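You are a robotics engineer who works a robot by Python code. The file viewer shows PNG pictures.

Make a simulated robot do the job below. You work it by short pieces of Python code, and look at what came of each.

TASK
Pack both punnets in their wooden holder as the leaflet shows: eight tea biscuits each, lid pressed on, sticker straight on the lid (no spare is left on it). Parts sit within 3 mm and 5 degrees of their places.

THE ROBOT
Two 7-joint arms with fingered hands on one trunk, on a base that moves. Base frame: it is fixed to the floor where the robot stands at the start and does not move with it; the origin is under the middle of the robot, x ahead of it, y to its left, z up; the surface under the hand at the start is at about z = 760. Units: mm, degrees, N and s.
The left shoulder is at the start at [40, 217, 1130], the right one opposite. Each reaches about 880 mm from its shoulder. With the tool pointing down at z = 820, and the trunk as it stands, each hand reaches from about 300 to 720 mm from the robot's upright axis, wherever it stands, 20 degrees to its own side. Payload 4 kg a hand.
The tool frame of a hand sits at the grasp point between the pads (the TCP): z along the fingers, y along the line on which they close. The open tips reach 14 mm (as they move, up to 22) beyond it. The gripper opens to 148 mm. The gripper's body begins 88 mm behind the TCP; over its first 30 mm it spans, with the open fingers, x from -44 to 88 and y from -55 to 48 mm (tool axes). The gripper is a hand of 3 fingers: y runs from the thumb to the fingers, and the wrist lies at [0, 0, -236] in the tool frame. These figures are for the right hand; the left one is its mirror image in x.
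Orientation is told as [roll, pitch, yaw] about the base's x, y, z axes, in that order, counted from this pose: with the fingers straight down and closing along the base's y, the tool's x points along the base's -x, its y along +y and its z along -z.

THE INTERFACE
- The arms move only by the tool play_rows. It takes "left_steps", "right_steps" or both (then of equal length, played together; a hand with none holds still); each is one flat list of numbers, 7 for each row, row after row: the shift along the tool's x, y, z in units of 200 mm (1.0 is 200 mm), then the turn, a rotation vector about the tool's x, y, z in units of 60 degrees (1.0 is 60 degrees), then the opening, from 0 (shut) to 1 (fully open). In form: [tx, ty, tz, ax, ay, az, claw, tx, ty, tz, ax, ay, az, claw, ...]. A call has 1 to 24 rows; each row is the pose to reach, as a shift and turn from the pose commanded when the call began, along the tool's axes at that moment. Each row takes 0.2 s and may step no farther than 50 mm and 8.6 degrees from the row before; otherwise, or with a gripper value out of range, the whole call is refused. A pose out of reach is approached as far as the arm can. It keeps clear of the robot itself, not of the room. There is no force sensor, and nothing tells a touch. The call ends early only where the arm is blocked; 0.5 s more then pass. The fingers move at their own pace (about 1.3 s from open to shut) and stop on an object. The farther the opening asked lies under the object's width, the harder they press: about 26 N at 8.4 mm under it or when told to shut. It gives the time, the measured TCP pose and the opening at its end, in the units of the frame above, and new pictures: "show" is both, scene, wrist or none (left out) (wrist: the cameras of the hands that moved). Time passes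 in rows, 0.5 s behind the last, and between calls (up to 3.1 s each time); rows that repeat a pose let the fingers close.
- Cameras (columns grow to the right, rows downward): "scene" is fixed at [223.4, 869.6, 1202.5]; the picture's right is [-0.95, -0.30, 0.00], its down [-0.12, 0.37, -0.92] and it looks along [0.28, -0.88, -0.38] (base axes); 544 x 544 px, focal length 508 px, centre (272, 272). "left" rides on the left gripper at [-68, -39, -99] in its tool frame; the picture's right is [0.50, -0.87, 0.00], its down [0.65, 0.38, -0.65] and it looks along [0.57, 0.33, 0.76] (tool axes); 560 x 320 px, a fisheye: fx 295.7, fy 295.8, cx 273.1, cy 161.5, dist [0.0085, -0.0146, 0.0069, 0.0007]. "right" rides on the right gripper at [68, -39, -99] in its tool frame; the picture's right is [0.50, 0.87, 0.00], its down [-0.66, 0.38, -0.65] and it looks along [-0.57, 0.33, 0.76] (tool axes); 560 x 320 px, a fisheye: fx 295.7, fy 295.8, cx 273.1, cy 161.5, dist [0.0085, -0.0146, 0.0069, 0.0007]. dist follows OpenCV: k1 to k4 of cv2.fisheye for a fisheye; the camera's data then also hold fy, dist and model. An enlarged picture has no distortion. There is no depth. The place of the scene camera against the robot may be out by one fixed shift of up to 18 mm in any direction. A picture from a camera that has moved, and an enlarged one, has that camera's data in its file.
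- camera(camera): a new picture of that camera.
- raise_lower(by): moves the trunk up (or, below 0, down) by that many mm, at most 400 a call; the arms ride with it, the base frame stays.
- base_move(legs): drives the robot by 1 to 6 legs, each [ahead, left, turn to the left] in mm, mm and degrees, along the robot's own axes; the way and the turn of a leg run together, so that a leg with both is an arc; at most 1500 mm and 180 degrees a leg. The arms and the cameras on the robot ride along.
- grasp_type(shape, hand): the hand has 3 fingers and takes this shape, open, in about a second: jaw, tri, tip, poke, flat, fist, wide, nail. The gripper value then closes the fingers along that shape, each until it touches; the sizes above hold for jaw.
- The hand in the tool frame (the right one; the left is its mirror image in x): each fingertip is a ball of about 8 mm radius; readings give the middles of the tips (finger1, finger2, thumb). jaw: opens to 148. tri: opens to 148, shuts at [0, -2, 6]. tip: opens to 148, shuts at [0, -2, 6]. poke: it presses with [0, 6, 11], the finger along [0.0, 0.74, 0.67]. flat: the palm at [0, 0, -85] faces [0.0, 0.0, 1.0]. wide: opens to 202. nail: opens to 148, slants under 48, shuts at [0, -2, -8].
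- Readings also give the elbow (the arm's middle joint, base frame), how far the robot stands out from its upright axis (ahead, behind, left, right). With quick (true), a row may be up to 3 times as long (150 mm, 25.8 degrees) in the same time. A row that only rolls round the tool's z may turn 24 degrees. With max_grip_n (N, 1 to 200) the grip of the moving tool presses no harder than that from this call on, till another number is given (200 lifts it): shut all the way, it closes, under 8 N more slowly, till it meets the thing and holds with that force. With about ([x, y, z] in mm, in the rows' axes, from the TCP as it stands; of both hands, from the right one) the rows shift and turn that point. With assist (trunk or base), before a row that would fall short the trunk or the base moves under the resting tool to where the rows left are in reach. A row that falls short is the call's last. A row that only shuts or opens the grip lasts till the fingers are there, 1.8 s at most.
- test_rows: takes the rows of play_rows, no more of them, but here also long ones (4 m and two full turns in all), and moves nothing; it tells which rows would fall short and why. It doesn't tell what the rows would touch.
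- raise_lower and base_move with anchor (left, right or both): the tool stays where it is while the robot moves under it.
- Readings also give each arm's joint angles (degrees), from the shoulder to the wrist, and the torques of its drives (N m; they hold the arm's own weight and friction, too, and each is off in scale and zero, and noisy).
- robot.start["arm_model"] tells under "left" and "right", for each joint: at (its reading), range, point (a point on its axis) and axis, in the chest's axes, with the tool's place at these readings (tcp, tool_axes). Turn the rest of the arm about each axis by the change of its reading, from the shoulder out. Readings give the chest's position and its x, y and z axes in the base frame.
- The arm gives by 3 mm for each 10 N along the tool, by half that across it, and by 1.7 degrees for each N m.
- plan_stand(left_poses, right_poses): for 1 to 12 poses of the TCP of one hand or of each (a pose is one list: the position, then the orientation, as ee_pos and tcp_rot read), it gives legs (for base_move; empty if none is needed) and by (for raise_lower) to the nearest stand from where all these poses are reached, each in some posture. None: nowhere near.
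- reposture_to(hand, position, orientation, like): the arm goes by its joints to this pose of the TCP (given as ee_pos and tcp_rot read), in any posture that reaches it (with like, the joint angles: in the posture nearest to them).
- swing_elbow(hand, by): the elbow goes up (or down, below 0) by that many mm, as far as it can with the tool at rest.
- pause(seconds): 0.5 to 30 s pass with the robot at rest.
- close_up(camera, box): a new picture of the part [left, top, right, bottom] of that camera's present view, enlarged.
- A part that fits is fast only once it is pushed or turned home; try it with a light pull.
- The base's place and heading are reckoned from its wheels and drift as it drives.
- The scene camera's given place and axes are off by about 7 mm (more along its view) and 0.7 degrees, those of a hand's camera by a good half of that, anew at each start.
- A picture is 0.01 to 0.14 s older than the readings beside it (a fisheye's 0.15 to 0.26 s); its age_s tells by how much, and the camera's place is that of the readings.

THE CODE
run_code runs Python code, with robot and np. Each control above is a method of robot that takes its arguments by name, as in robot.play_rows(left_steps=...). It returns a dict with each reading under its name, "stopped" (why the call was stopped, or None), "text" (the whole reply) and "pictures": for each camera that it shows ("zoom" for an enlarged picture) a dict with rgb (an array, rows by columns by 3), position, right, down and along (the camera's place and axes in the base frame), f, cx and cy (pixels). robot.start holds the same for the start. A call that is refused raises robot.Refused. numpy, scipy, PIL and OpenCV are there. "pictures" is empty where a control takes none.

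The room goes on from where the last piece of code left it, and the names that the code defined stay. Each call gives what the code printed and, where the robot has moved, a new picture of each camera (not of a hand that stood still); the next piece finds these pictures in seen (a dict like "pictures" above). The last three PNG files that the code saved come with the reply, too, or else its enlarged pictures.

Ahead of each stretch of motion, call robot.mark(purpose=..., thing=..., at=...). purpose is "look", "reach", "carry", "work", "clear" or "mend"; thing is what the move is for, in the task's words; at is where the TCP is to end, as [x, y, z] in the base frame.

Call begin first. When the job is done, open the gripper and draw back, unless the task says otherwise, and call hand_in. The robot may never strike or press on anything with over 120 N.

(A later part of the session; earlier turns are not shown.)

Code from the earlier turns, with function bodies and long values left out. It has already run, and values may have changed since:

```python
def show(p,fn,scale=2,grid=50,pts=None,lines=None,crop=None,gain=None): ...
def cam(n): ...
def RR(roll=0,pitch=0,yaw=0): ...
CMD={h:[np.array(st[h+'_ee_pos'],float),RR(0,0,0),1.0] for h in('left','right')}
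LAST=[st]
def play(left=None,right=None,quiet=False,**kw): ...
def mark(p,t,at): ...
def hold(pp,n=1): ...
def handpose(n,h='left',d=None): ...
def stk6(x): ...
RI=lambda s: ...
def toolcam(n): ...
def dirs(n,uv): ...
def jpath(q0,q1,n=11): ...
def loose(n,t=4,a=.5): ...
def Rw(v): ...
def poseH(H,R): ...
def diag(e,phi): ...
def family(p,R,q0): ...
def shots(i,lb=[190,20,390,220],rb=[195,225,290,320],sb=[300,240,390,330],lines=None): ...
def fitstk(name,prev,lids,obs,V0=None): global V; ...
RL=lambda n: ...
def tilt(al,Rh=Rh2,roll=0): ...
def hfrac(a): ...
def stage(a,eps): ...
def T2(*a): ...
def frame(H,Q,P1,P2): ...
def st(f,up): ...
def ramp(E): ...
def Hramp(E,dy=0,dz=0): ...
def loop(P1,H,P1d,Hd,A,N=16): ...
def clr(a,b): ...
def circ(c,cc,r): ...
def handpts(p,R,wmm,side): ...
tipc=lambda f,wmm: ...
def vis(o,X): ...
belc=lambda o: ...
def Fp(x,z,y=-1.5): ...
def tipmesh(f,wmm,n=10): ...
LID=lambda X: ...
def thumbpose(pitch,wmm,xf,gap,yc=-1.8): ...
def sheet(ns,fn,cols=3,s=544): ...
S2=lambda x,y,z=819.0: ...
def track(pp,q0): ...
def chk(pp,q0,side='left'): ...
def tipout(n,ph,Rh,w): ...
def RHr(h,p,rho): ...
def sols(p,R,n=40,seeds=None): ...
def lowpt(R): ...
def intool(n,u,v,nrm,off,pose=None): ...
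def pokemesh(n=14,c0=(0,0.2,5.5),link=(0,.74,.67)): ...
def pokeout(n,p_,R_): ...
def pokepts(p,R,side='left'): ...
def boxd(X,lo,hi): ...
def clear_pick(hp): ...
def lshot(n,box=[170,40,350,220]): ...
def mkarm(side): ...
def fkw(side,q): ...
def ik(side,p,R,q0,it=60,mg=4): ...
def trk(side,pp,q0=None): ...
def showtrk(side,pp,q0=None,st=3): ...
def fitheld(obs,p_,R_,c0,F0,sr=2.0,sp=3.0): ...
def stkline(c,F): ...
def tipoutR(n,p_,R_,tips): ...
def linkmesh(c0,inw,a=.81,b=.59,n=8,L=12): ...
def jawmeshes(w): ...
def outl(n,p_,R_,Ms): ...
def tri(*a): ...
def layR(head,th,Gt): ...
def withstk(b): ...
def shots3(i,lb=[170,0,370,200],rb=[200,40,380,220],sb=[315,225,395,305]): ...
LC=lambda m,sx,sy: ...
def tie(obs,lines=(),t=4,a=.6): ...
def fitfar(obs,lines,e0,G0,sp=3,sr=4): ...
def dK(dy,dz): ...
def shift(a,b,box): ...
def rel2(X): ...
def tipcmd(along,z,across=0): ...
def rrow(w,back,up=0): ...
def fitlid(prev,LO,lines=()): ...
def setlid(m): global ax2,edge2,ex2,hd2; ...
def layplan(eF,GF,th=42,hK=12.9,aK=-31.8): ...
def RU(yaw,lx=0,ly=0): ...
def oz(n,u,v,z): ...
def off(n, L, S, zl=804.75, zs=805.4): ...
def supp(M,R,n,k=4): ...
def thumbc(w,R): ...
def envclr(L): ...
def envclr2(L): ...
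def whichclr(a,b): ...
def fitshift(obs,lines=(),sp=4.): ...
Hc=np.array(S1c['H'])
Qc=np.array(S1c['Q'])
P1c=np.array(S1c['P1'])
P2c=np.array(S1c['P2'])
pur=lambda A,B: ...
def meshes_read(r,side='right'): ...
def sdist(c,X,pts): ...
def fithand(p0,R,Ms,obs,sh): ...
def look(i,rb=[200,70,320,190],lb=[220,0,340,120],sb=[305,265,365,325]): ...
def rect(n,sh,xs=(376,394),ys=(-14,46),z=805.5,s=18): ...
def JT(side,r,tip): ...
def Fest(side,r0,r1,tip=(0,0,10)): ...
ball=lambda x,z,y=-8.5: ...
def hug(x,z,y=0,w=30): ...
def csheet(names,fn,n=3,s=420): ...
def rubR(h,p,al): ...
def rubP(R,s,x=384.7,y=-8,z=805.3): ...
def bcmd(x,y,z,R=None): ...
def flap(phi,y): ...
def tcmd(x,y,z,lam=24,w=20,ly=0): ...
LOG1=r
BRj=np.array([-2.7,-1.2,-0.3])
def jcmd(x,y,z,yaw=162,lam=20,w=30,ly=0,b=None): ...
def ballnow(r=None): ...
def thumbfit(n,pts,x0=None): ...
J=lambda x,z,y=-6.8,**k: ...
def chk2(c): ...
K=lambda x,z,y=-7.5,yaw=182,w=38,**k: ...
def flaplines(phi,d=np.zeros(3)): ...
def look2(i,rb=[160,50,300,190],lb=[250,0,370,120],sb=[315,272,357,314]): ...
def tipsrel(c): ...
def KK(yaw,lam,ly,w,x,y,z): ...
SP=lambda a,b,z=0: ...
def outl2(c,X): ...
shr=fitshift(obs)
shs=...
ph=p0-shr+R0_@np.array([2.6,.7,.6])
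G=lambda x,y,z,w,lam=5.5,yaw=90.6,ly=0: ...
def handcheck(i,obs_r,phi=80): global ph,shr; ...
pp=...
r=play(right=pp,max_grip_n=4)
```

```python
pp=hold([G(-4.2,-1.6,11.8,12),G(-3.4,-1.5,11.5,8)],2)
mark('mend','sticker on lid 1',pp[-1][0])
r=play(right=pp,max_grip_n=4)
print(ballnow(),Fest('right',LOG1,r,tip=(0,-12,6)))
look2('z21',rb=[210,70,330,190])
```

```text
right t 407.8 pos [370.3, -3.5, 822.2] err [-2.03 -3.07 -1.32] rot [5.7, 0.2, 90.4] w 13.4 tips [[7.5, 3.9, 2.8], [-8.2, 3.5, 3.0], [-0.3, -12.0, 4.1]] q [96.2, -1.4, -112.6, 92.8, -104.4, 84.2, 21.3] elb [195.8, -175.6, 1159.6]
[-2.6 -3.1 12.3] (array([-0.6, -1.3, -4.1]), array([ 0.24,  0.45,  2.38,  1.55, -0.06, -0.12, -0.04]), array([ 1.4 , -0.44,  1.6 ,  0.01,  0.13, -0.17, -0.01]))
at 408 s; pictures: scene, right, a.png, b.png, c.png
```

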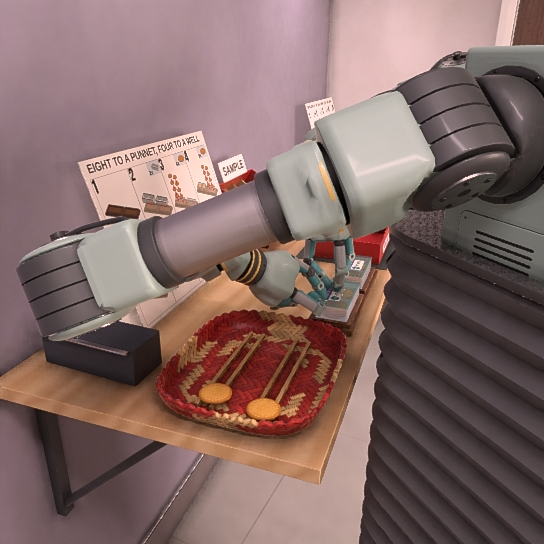

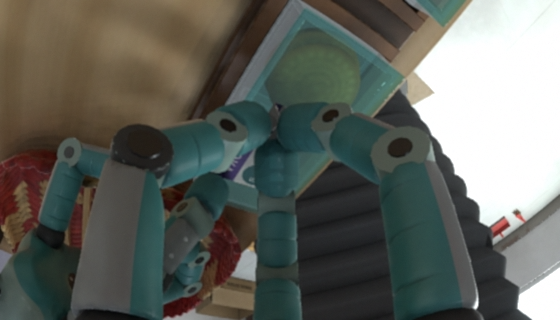

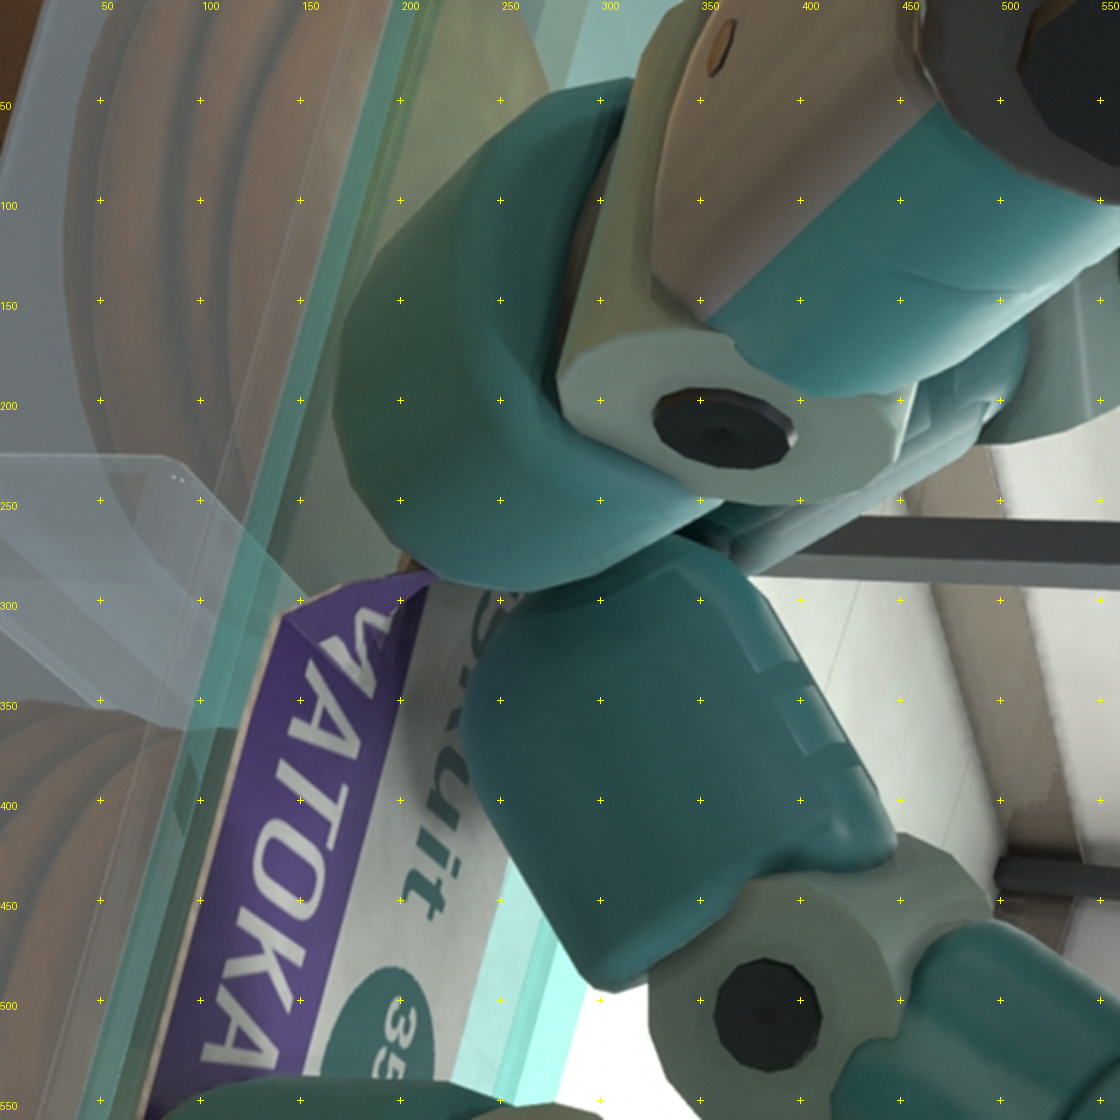

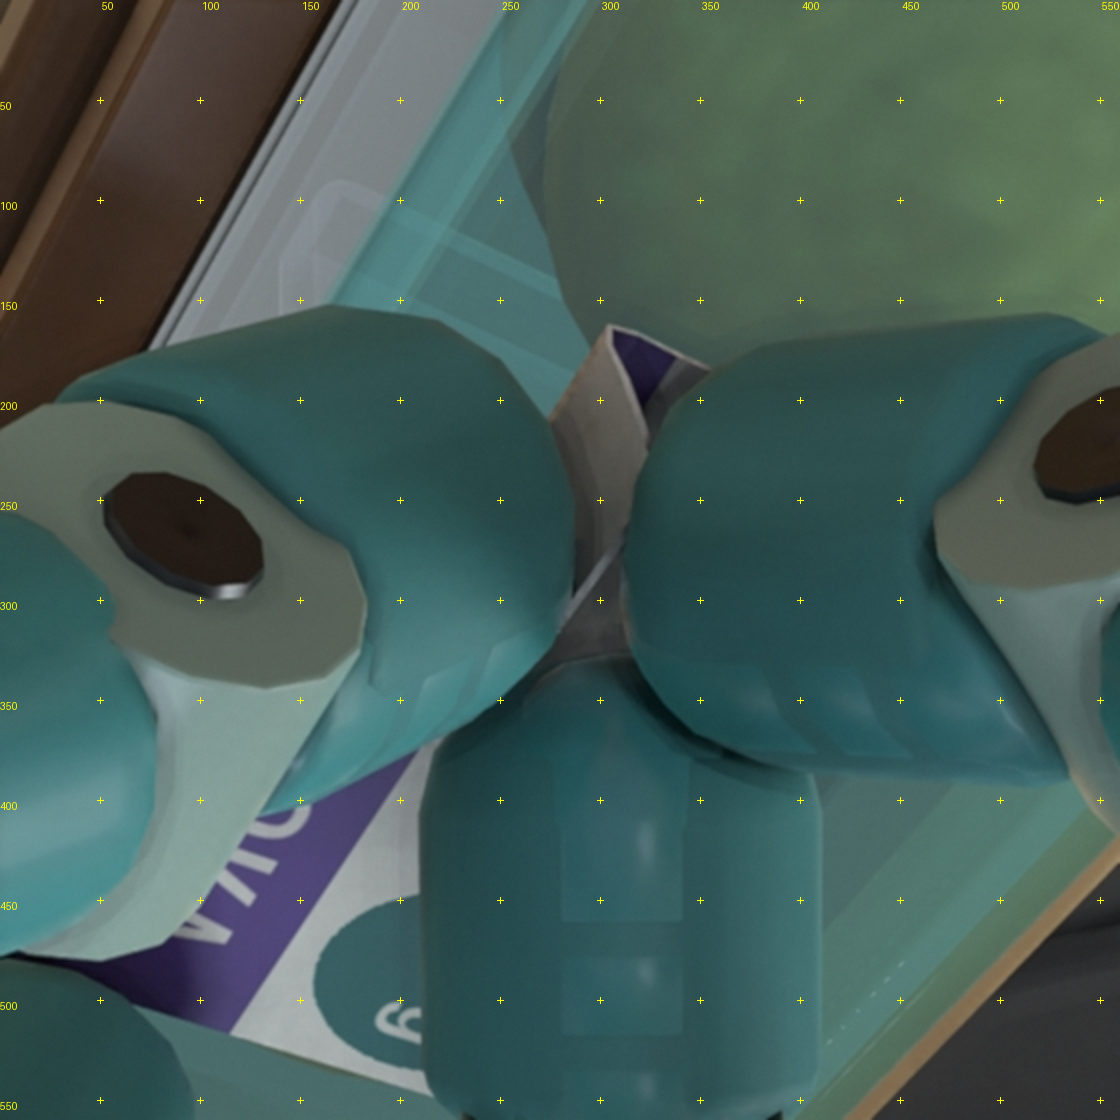

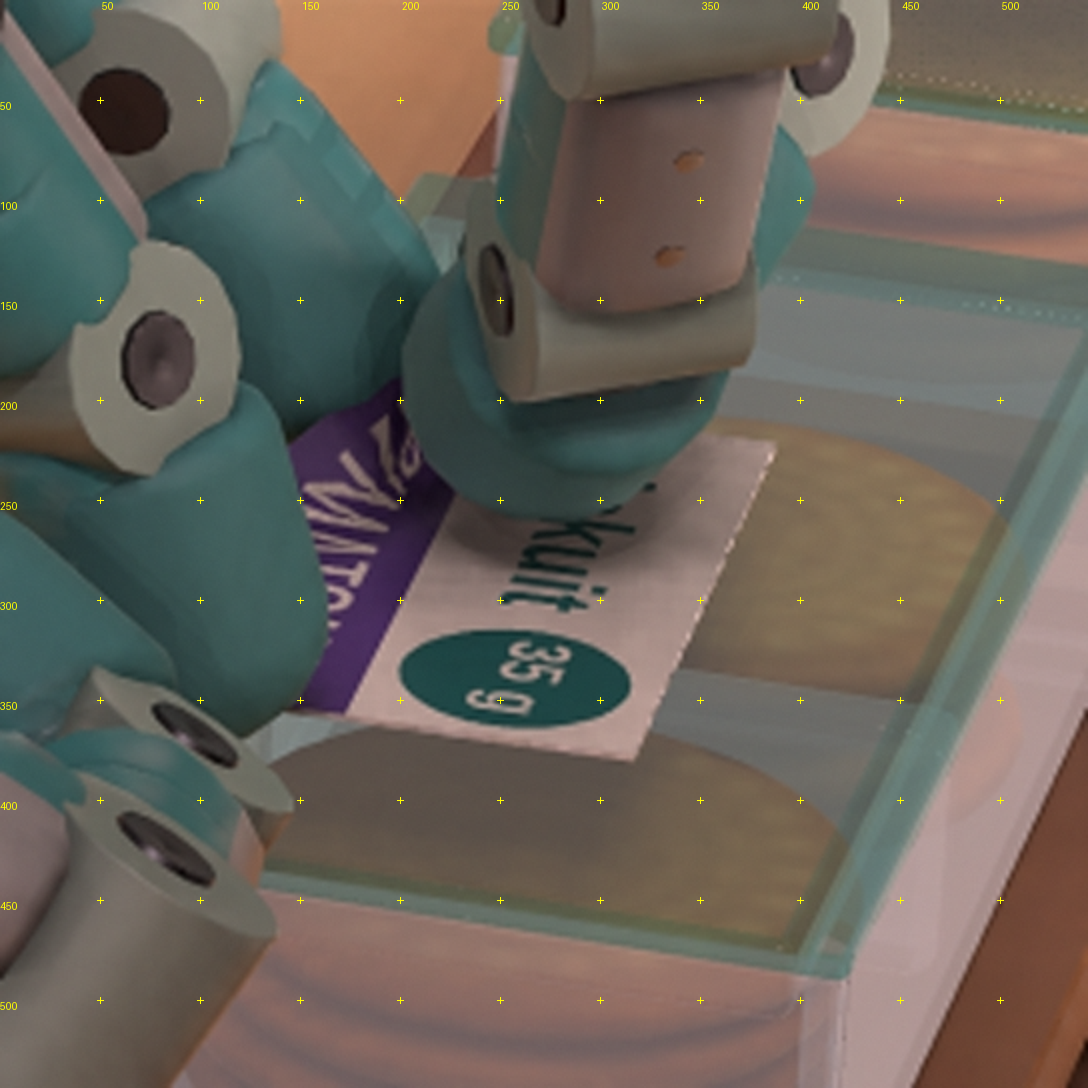

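```python
PP=np.array([0,-4.,3.5])
def pcmd(d,R,w=8,base=None):
    b=PB if base is None else base
    return (b+np.array(d,float)-R@PP,R,w/148)
PB=CMD['right'][0]+CMD['right'][1]@PP
pp=hold([pcmd([.4,.1,-1.1],RU(90.6,3.5)),pcmd([.8,.3,-2.2],RU(90.6,1.5)),pcmd([1.2,.4,-3.2],RU(90.6,-.3))],1)
mark('mend','sticker on lid 1',pp[-1][0])
r=play(right=pp)
BT=np.array([-2.8,1.4,-.45])
def tipsnow(r=None):
    r=r or LAST[0]; R=RR(*r['right_tcp_rot']); return [(np.array(r['right_ee_pos'])+R@np.array(t)+BT-[384.4,0,804.6]).round(1) for t in r['right_fingertips']]
print(tipsnow(),Fest('right',LOG1,r,tip=(0,-4,6)))
look2('z22',rb=[210,70,330,190])
```

```text
right t 408.9 pos [371.9, -2.2, 821.0] err [-1.26 -2.17  1.07] rot [-0.1, 0.3, 90.3] w 10.3 tips [[6.8, 3.8, 3.8], [-7.0, 3.8, 2.7], [0.3, -9.8, 3.5]] q [96.0, 1.1, -112.1, 98.7, -110.1, 79.7, 28.8] elb [188.4, -186.7, 1158.6]
[array([-19.1,  -7.6,  12.2]), array([-19.1,   6.2,  13.2]), array([-5.5, -1.1, 12.5])] (array([-0.5, -1.6, -0.5]), array([-0.8 ,  0.65,  1.15,  2.08, -0.06, -0.25, -0.03]), array([-0.03, -0.69,  0.71,  0.23,  0.13, -0.26, -0.01]))
at 409 s; pictures: scene, right, a.png, b.png, c.png
```

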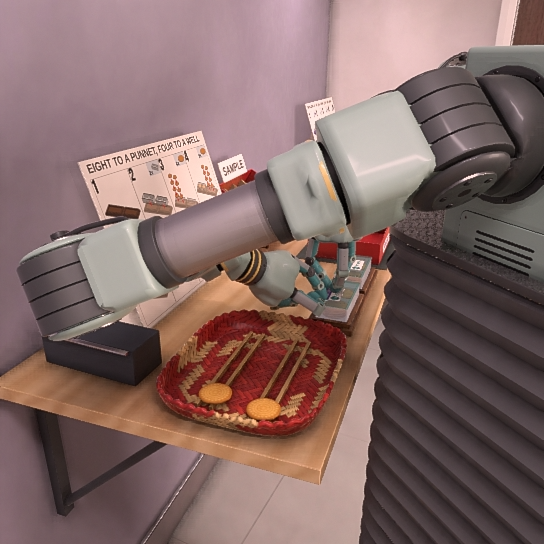

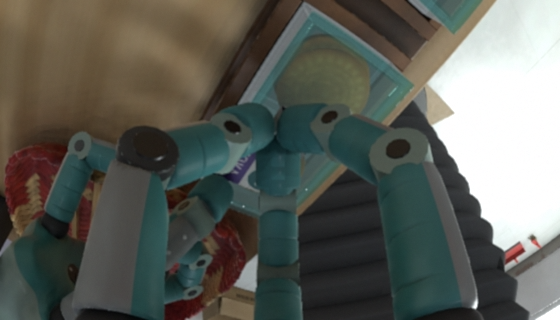

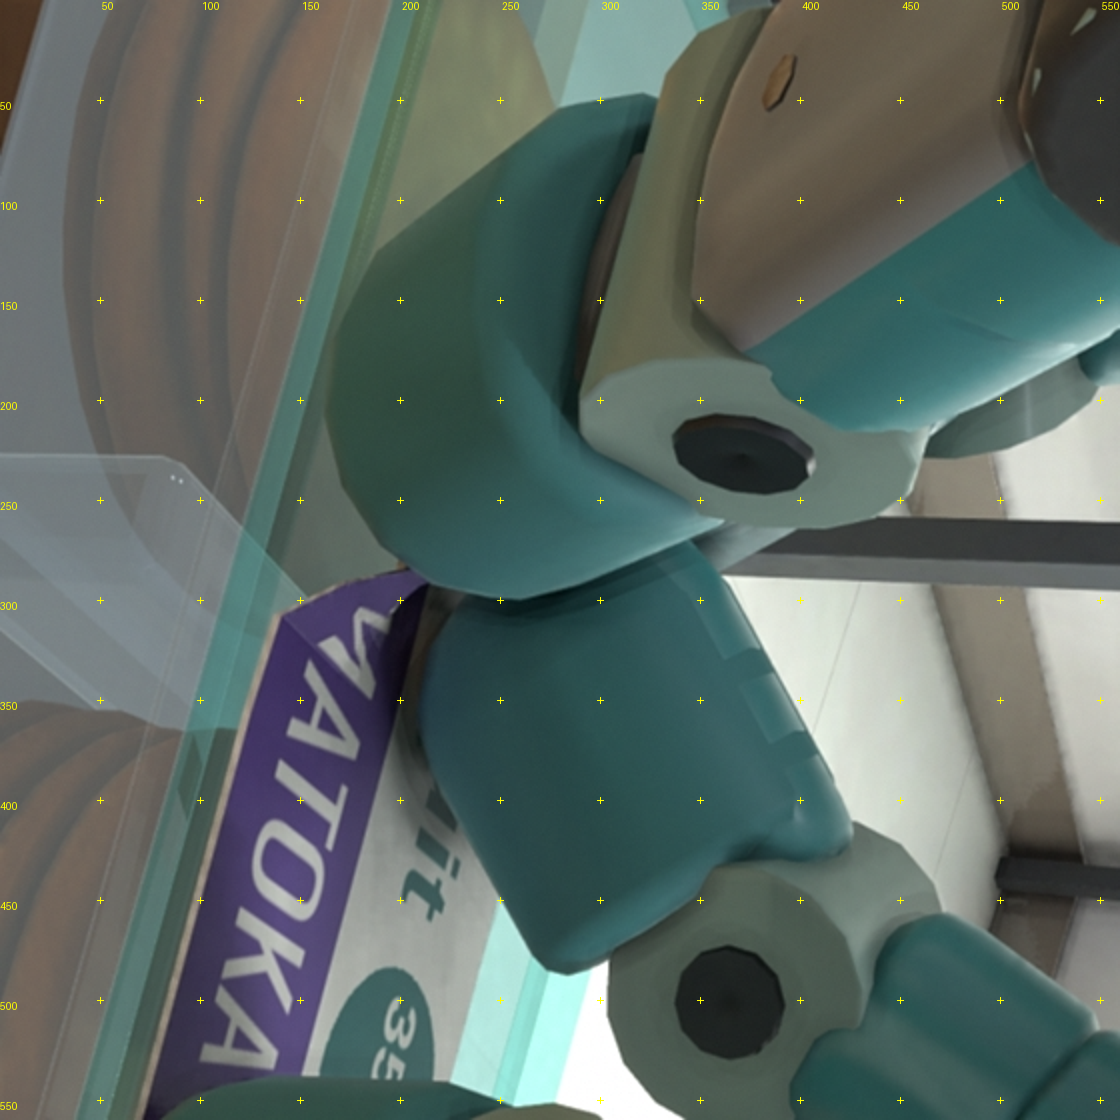

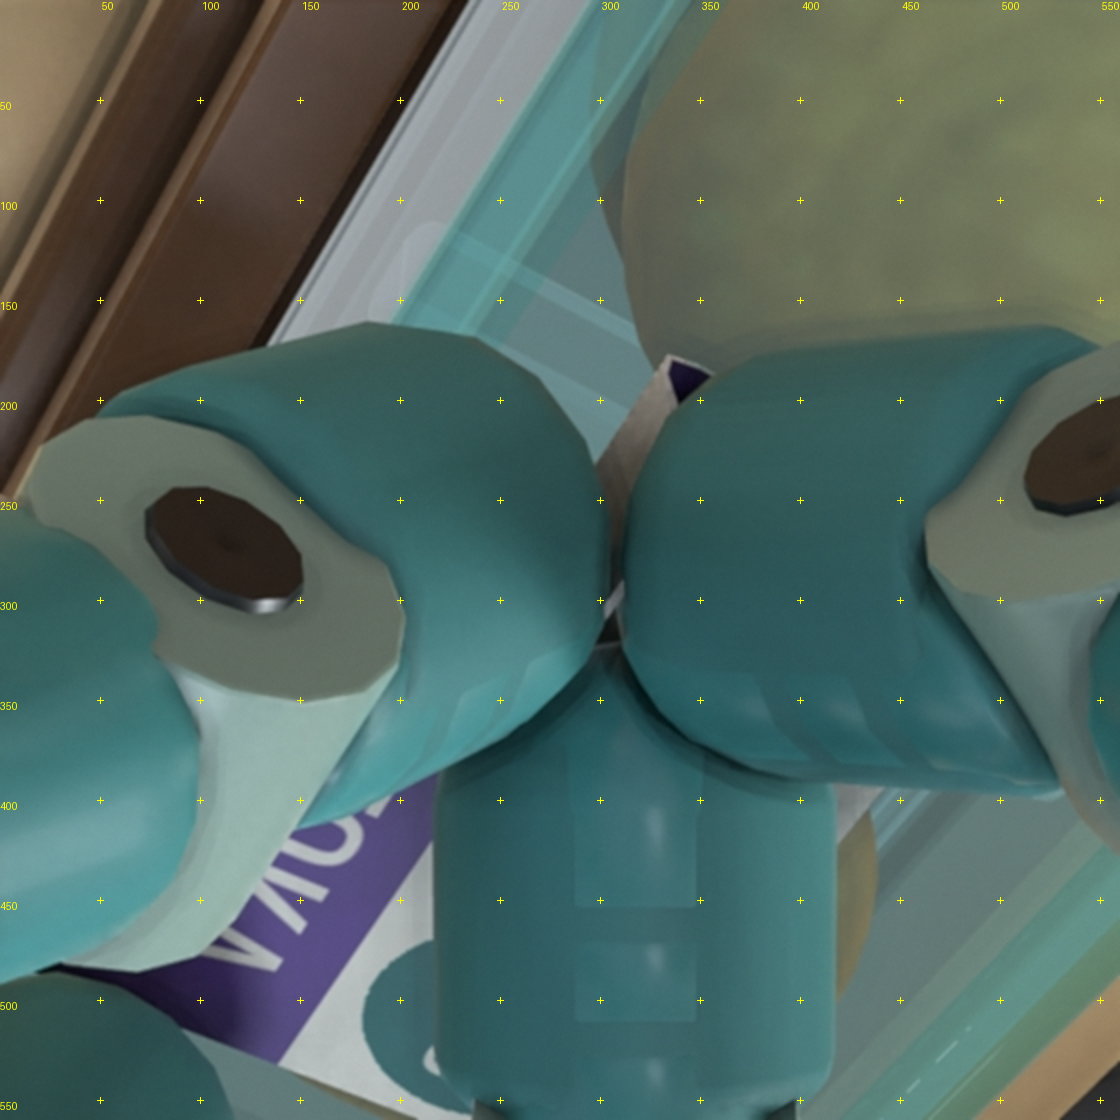

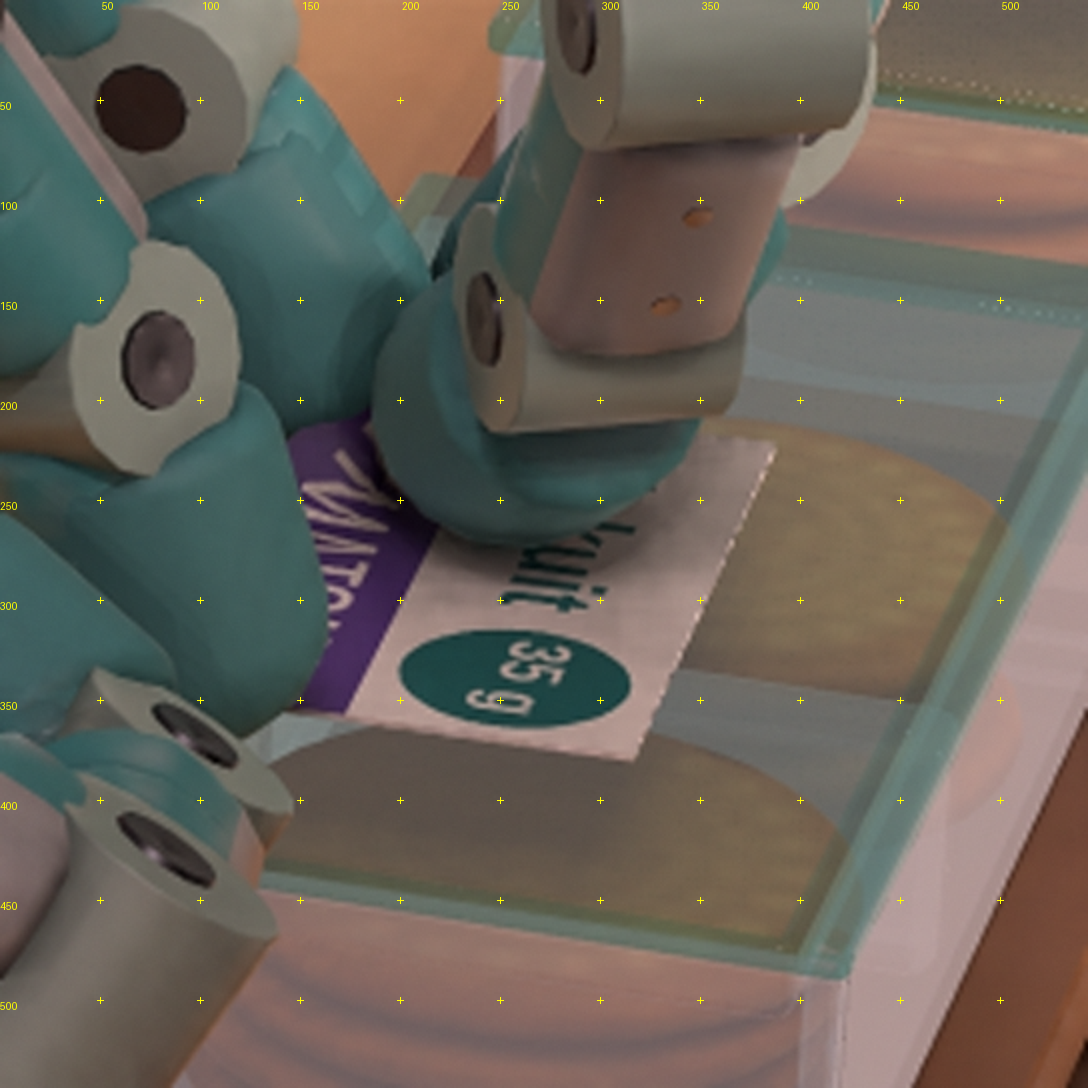

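```python
R9=RU(90.6,-.3)
pp=hold([pcmd([1.5,.2,-4.7],R9),pcmd([1.8,0,-6.2],R9)],1)
mark('mend','sticker on lid 1',pp[-1][0])
r=play(right=pp)
print(tipsnow(),Fest('right',LOG1,r,tip=(0,-4,6)))
look2('z23',rb=[210,70,330,190])
```

```text
right t 409.6 pos [372.8, -2.3, 818.9] err [-0.96 -1.87  1.97] rot [-0.2, 0.1, 90.4] w 9.8 tips [[6.8, 3.8, 3.8], [-7.0, 3.8, 2.7], [0.3, -9.8, 3.5]] q [95.8, 1.0, -112.1, 98.4, -110.1, 79.5, 28.6] elb [183.7, -188.2, 1154.8]
[array([-18.1,  -7.7,  10. ]), array([-18.2,   6.1,  11.1]), array([-4.6, -1.1, 10.4])] (array([-0.6,  0.2,  1.9]), array([-0.94,  0.54, -0.18,  1.01, -0.26, -0.07, -0.06]), array([-0.51,  0.01, -0.44, -0.17, -0.13, -0.09,  0.  ]))
at 410 s; pictures: scene, a.png, b.png, c.png
```

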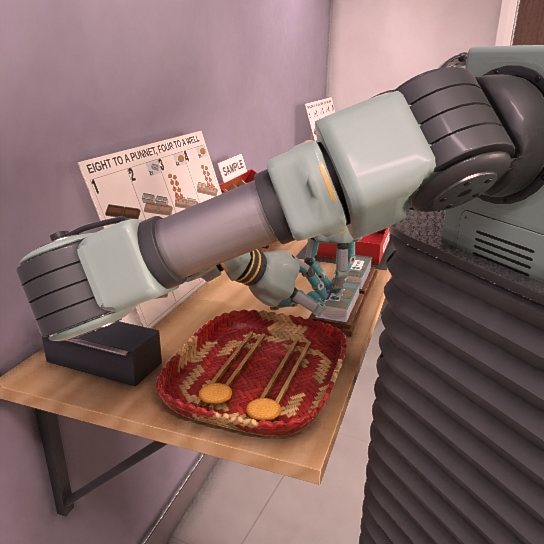

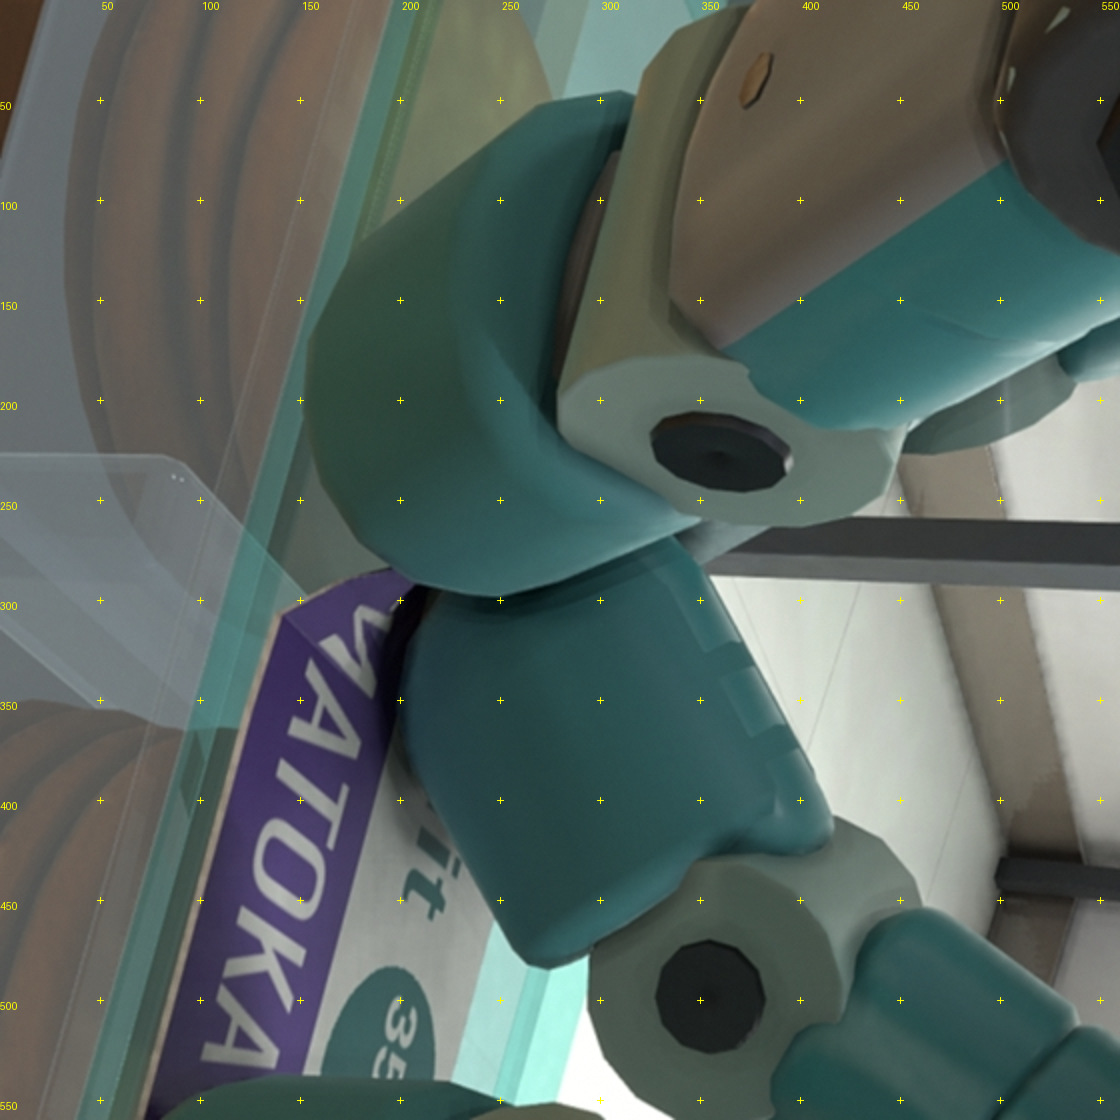

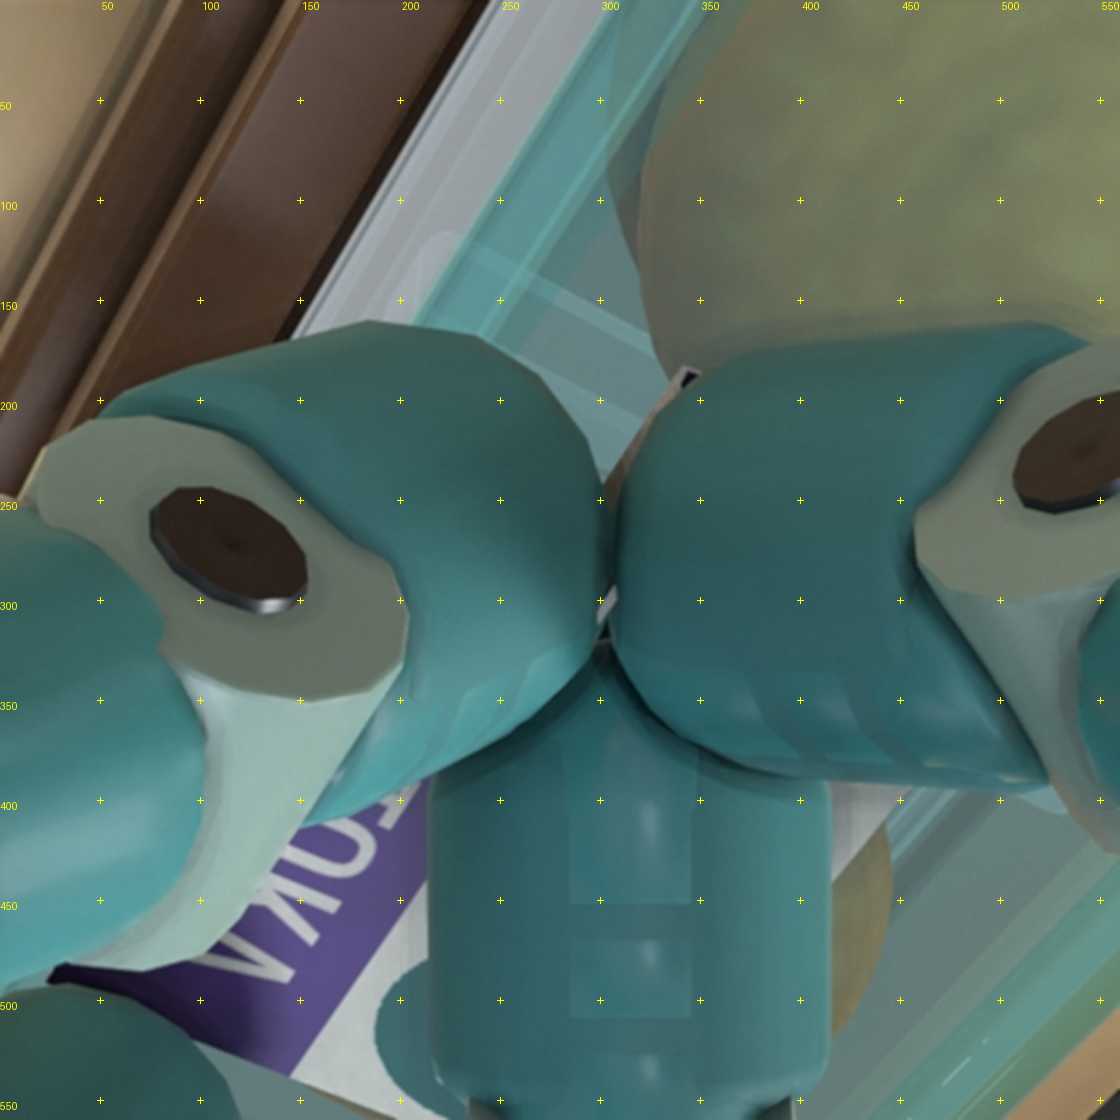

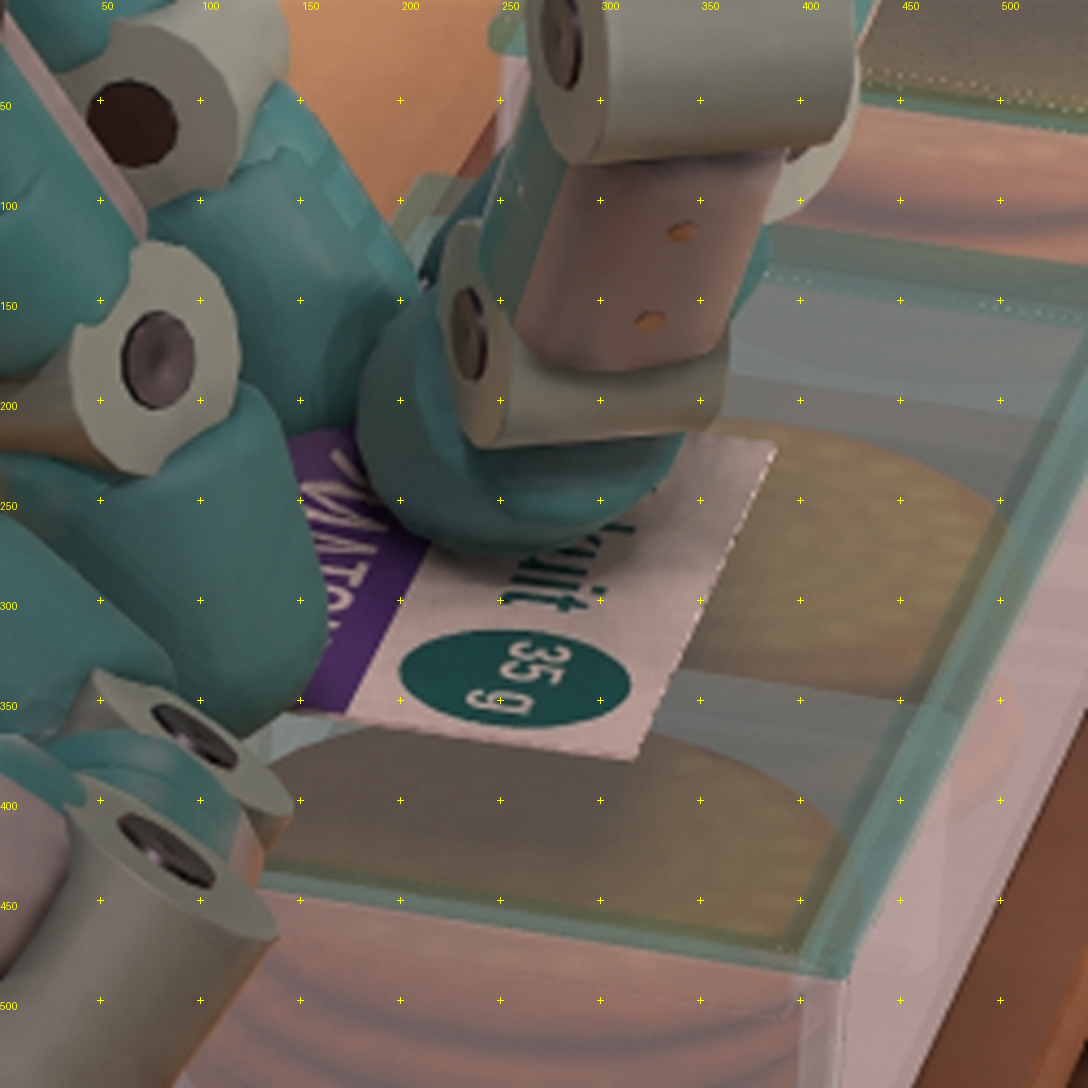

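```python
pp=hold([pcmd([2.2,0,-7.4],R9,w=2.5)],2)
mark('mend','sticker on lid 1',pp[-1][0])
r=play(right=pp,max_grip_n=200); REFG=r
print(tipsnow(),Fest('right',LOG1,r,tip=(0,-4,6)))
look2('z24',rb=[210,70,330,190])
```

```text
right t 410.3 pos [372.5, -1.7, 818.6] err [-1.66 -1.27  2.87] rot [-0.2, 0.1, 90.4] w 9.3 tips [[4.9, 3.6, 3.6], [-5.2, 3.7, 3.5], [0.0, -6.7, 3.0]] q [95.7, 1.1, -112.2, 98.4, -110.2, 79.3, 28.6] elb [186.3, -188.3, 1157.4]
[array([-18.3,  -5.2,   9.9]), array([-18.4,   4.9,  10. ]), array([-8. , -0.3, 10.6])] (array([-0.8,  0.6,  3.8]), array([-2.04,  0.97, -0.56,  0.84, -0.35, -0.04, -0.07]), array([-1.08,  0.13, -1.05, -0.28, -0.21, -0.07,  0.  ]))
at 410 s; pictures: scene, a.png, b.png, c.png
```

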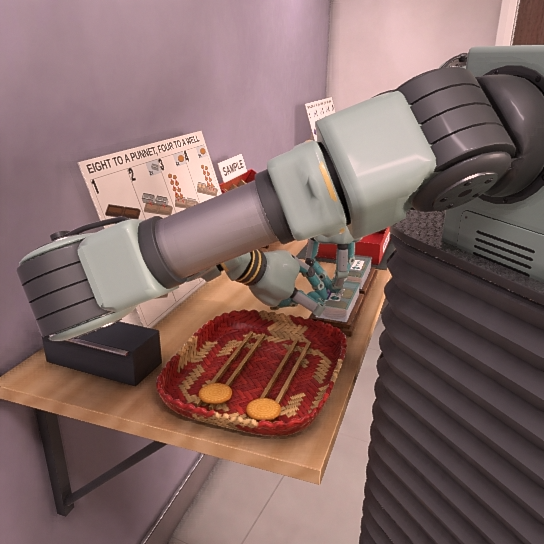

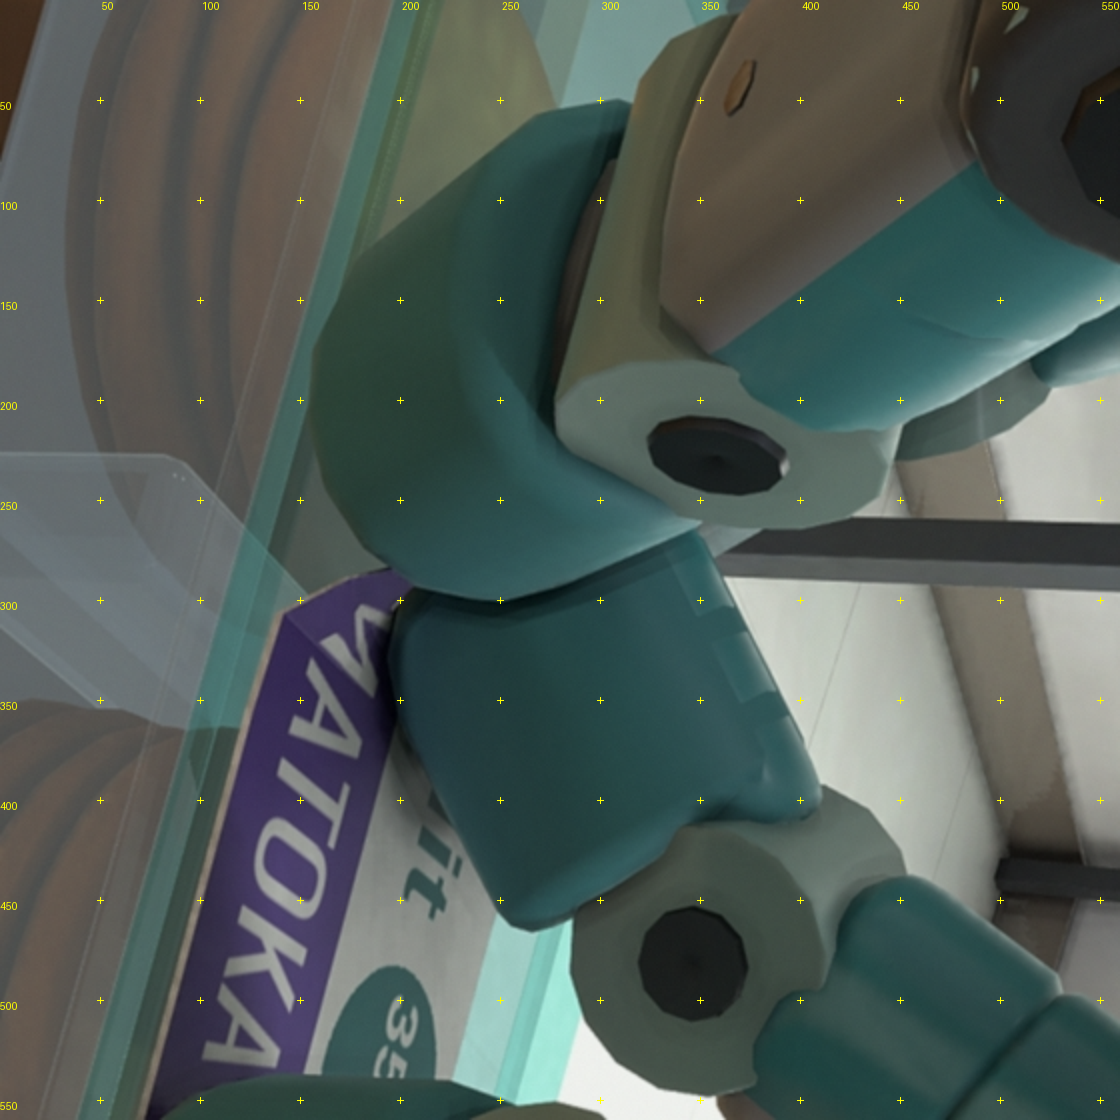

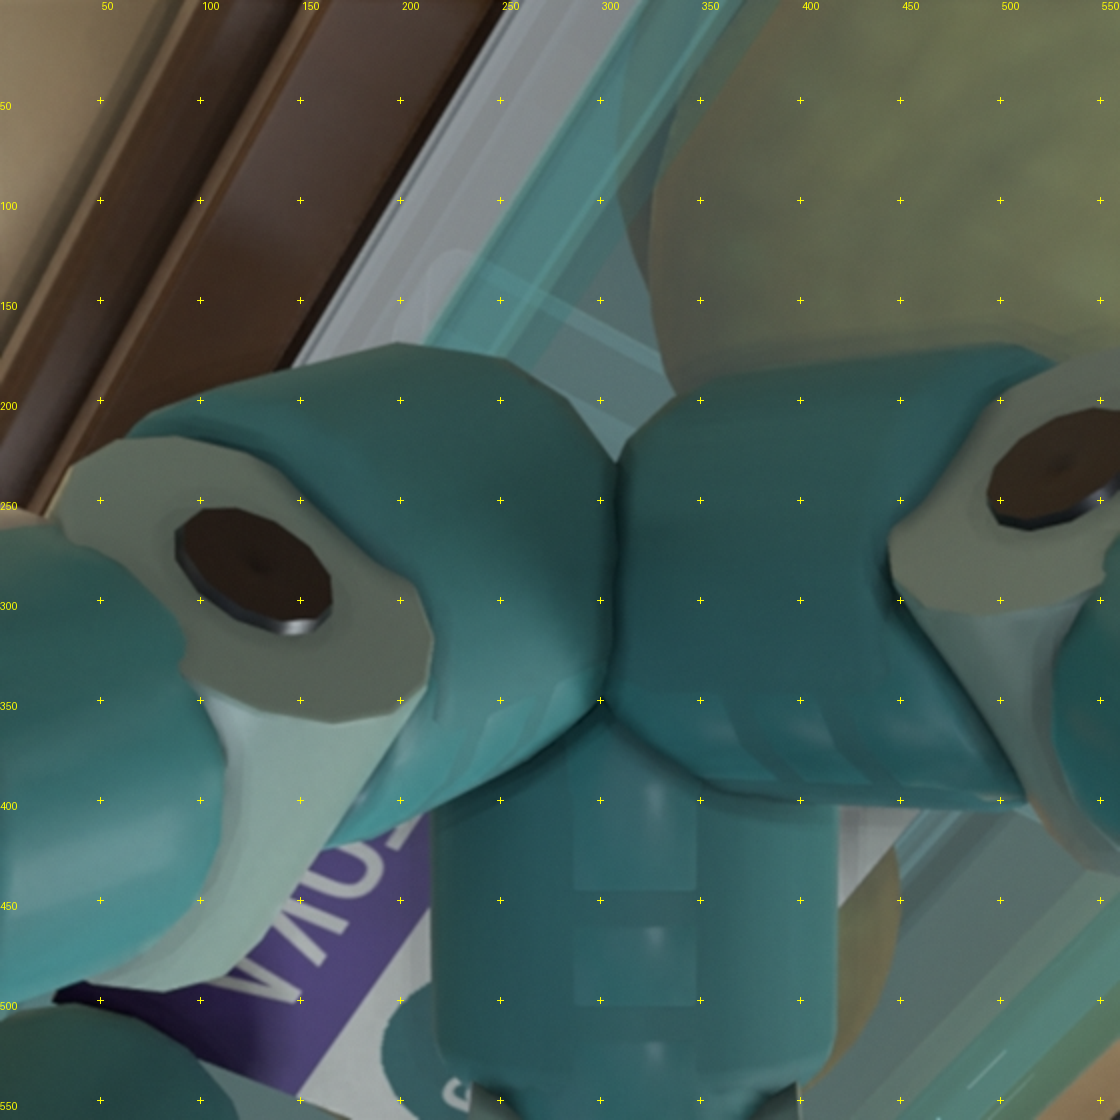

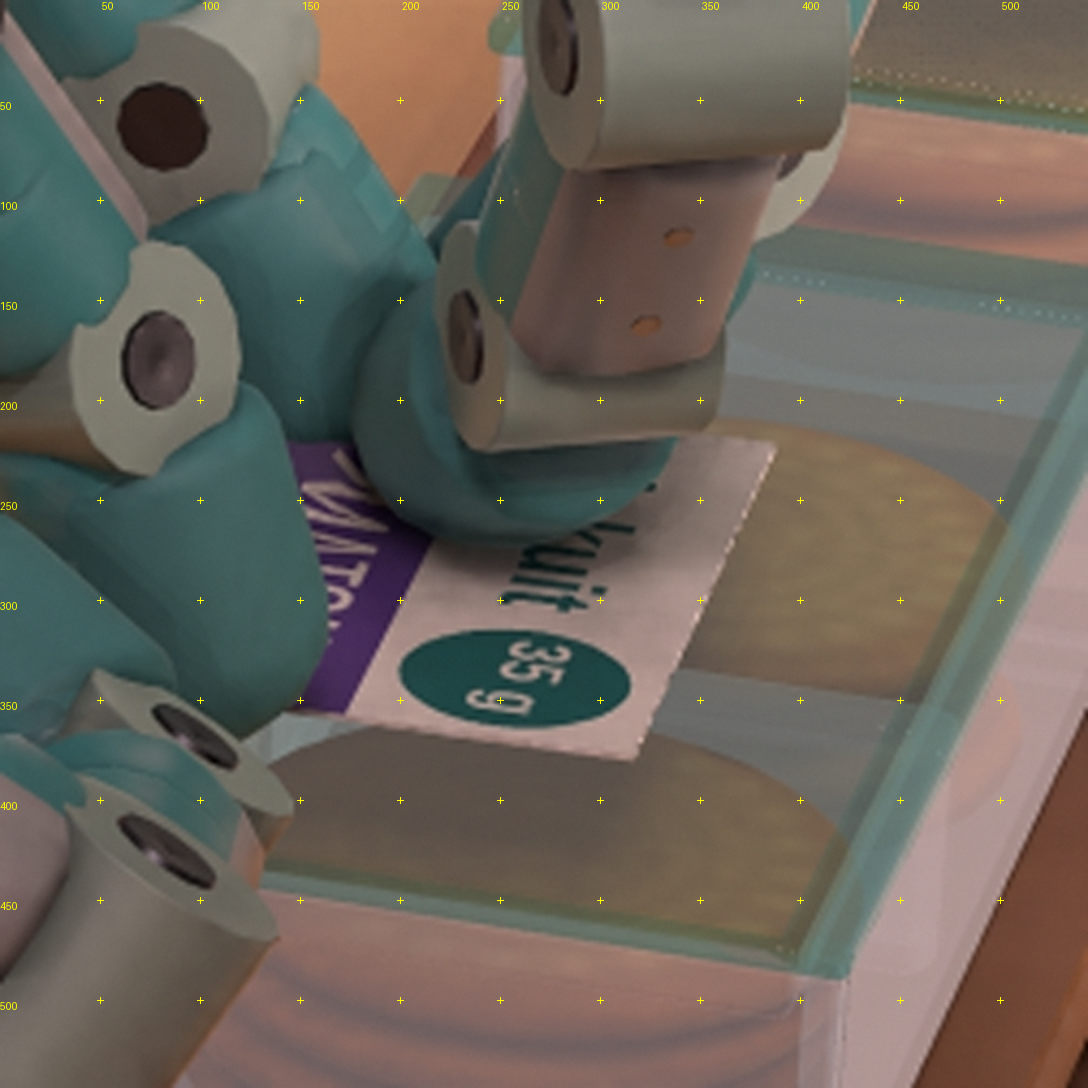

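```python
def pinchnow(r=None):
    r=r or LAST[0]; R=RR(*r['right_tcp_rot']); return np.array(r['right_ee_pos'])+R@np.array([0,-1.5,3.3])
PN0=pinchnow(REFG)
mark('mend','sticker on lid 1',pcmd([2.2,-6,6],R9)[0])
for ds in ([[2.2,-.3,-4],[2.2,-2.3,.3]],[[2.2,-4.2,3.2]],[[2.2,-6,5.8]]):
    r=play(right=[pcmd(d,R9,w=2.5) for d in ds],quiet=True); dp=pinchnow()-PN0
    print(r['t'],ds[-1],'moved',dp.round(1),r['right_width'],r['right_fingertips'],r['right_tcp_rot'],Fest('right',LOG1,r,tip=(0,-2,4))[0])
    if np.linalg.norm(dp)>3.5: break
look2('z25',rb=[190,60,330,200])
```

```text
411.3 [2.2, -2.3, 0.3] moved [-0.2 -1.3 -0.5] 9.2 [[4.9, 3.6, 3.6], [-5.2, 3.7, 3.5], [-0.2, -8.2, 2.8]] [-0.2, 0.0, 90.6] [ -1.    2.5 -10.8]
411.9 [2.2, -4.2, 3.2] moved [-0.2 -2.6  1.9] 8.3 [[4.9, 3.6, 3.6], [-5.2, 3.7, 3.5], [0.2, -7.5, 4.0]] [-0.3, -0.2, 90.8] [  0.5   5.9 -15.8]
412.5 [2.2, -6, 5.8] moved [-0.3 -2.6  2.1] 7.6 [[4.9, 1.9, 1.8], [-5.9, 2.1, 2.7], [-0.3, -9.1, 4.6]] [0.0, -0.3, 90.9] [  0.    8.3 -17.2]
at 413 s; pictures: scene, a.png, b.png, c.png
```

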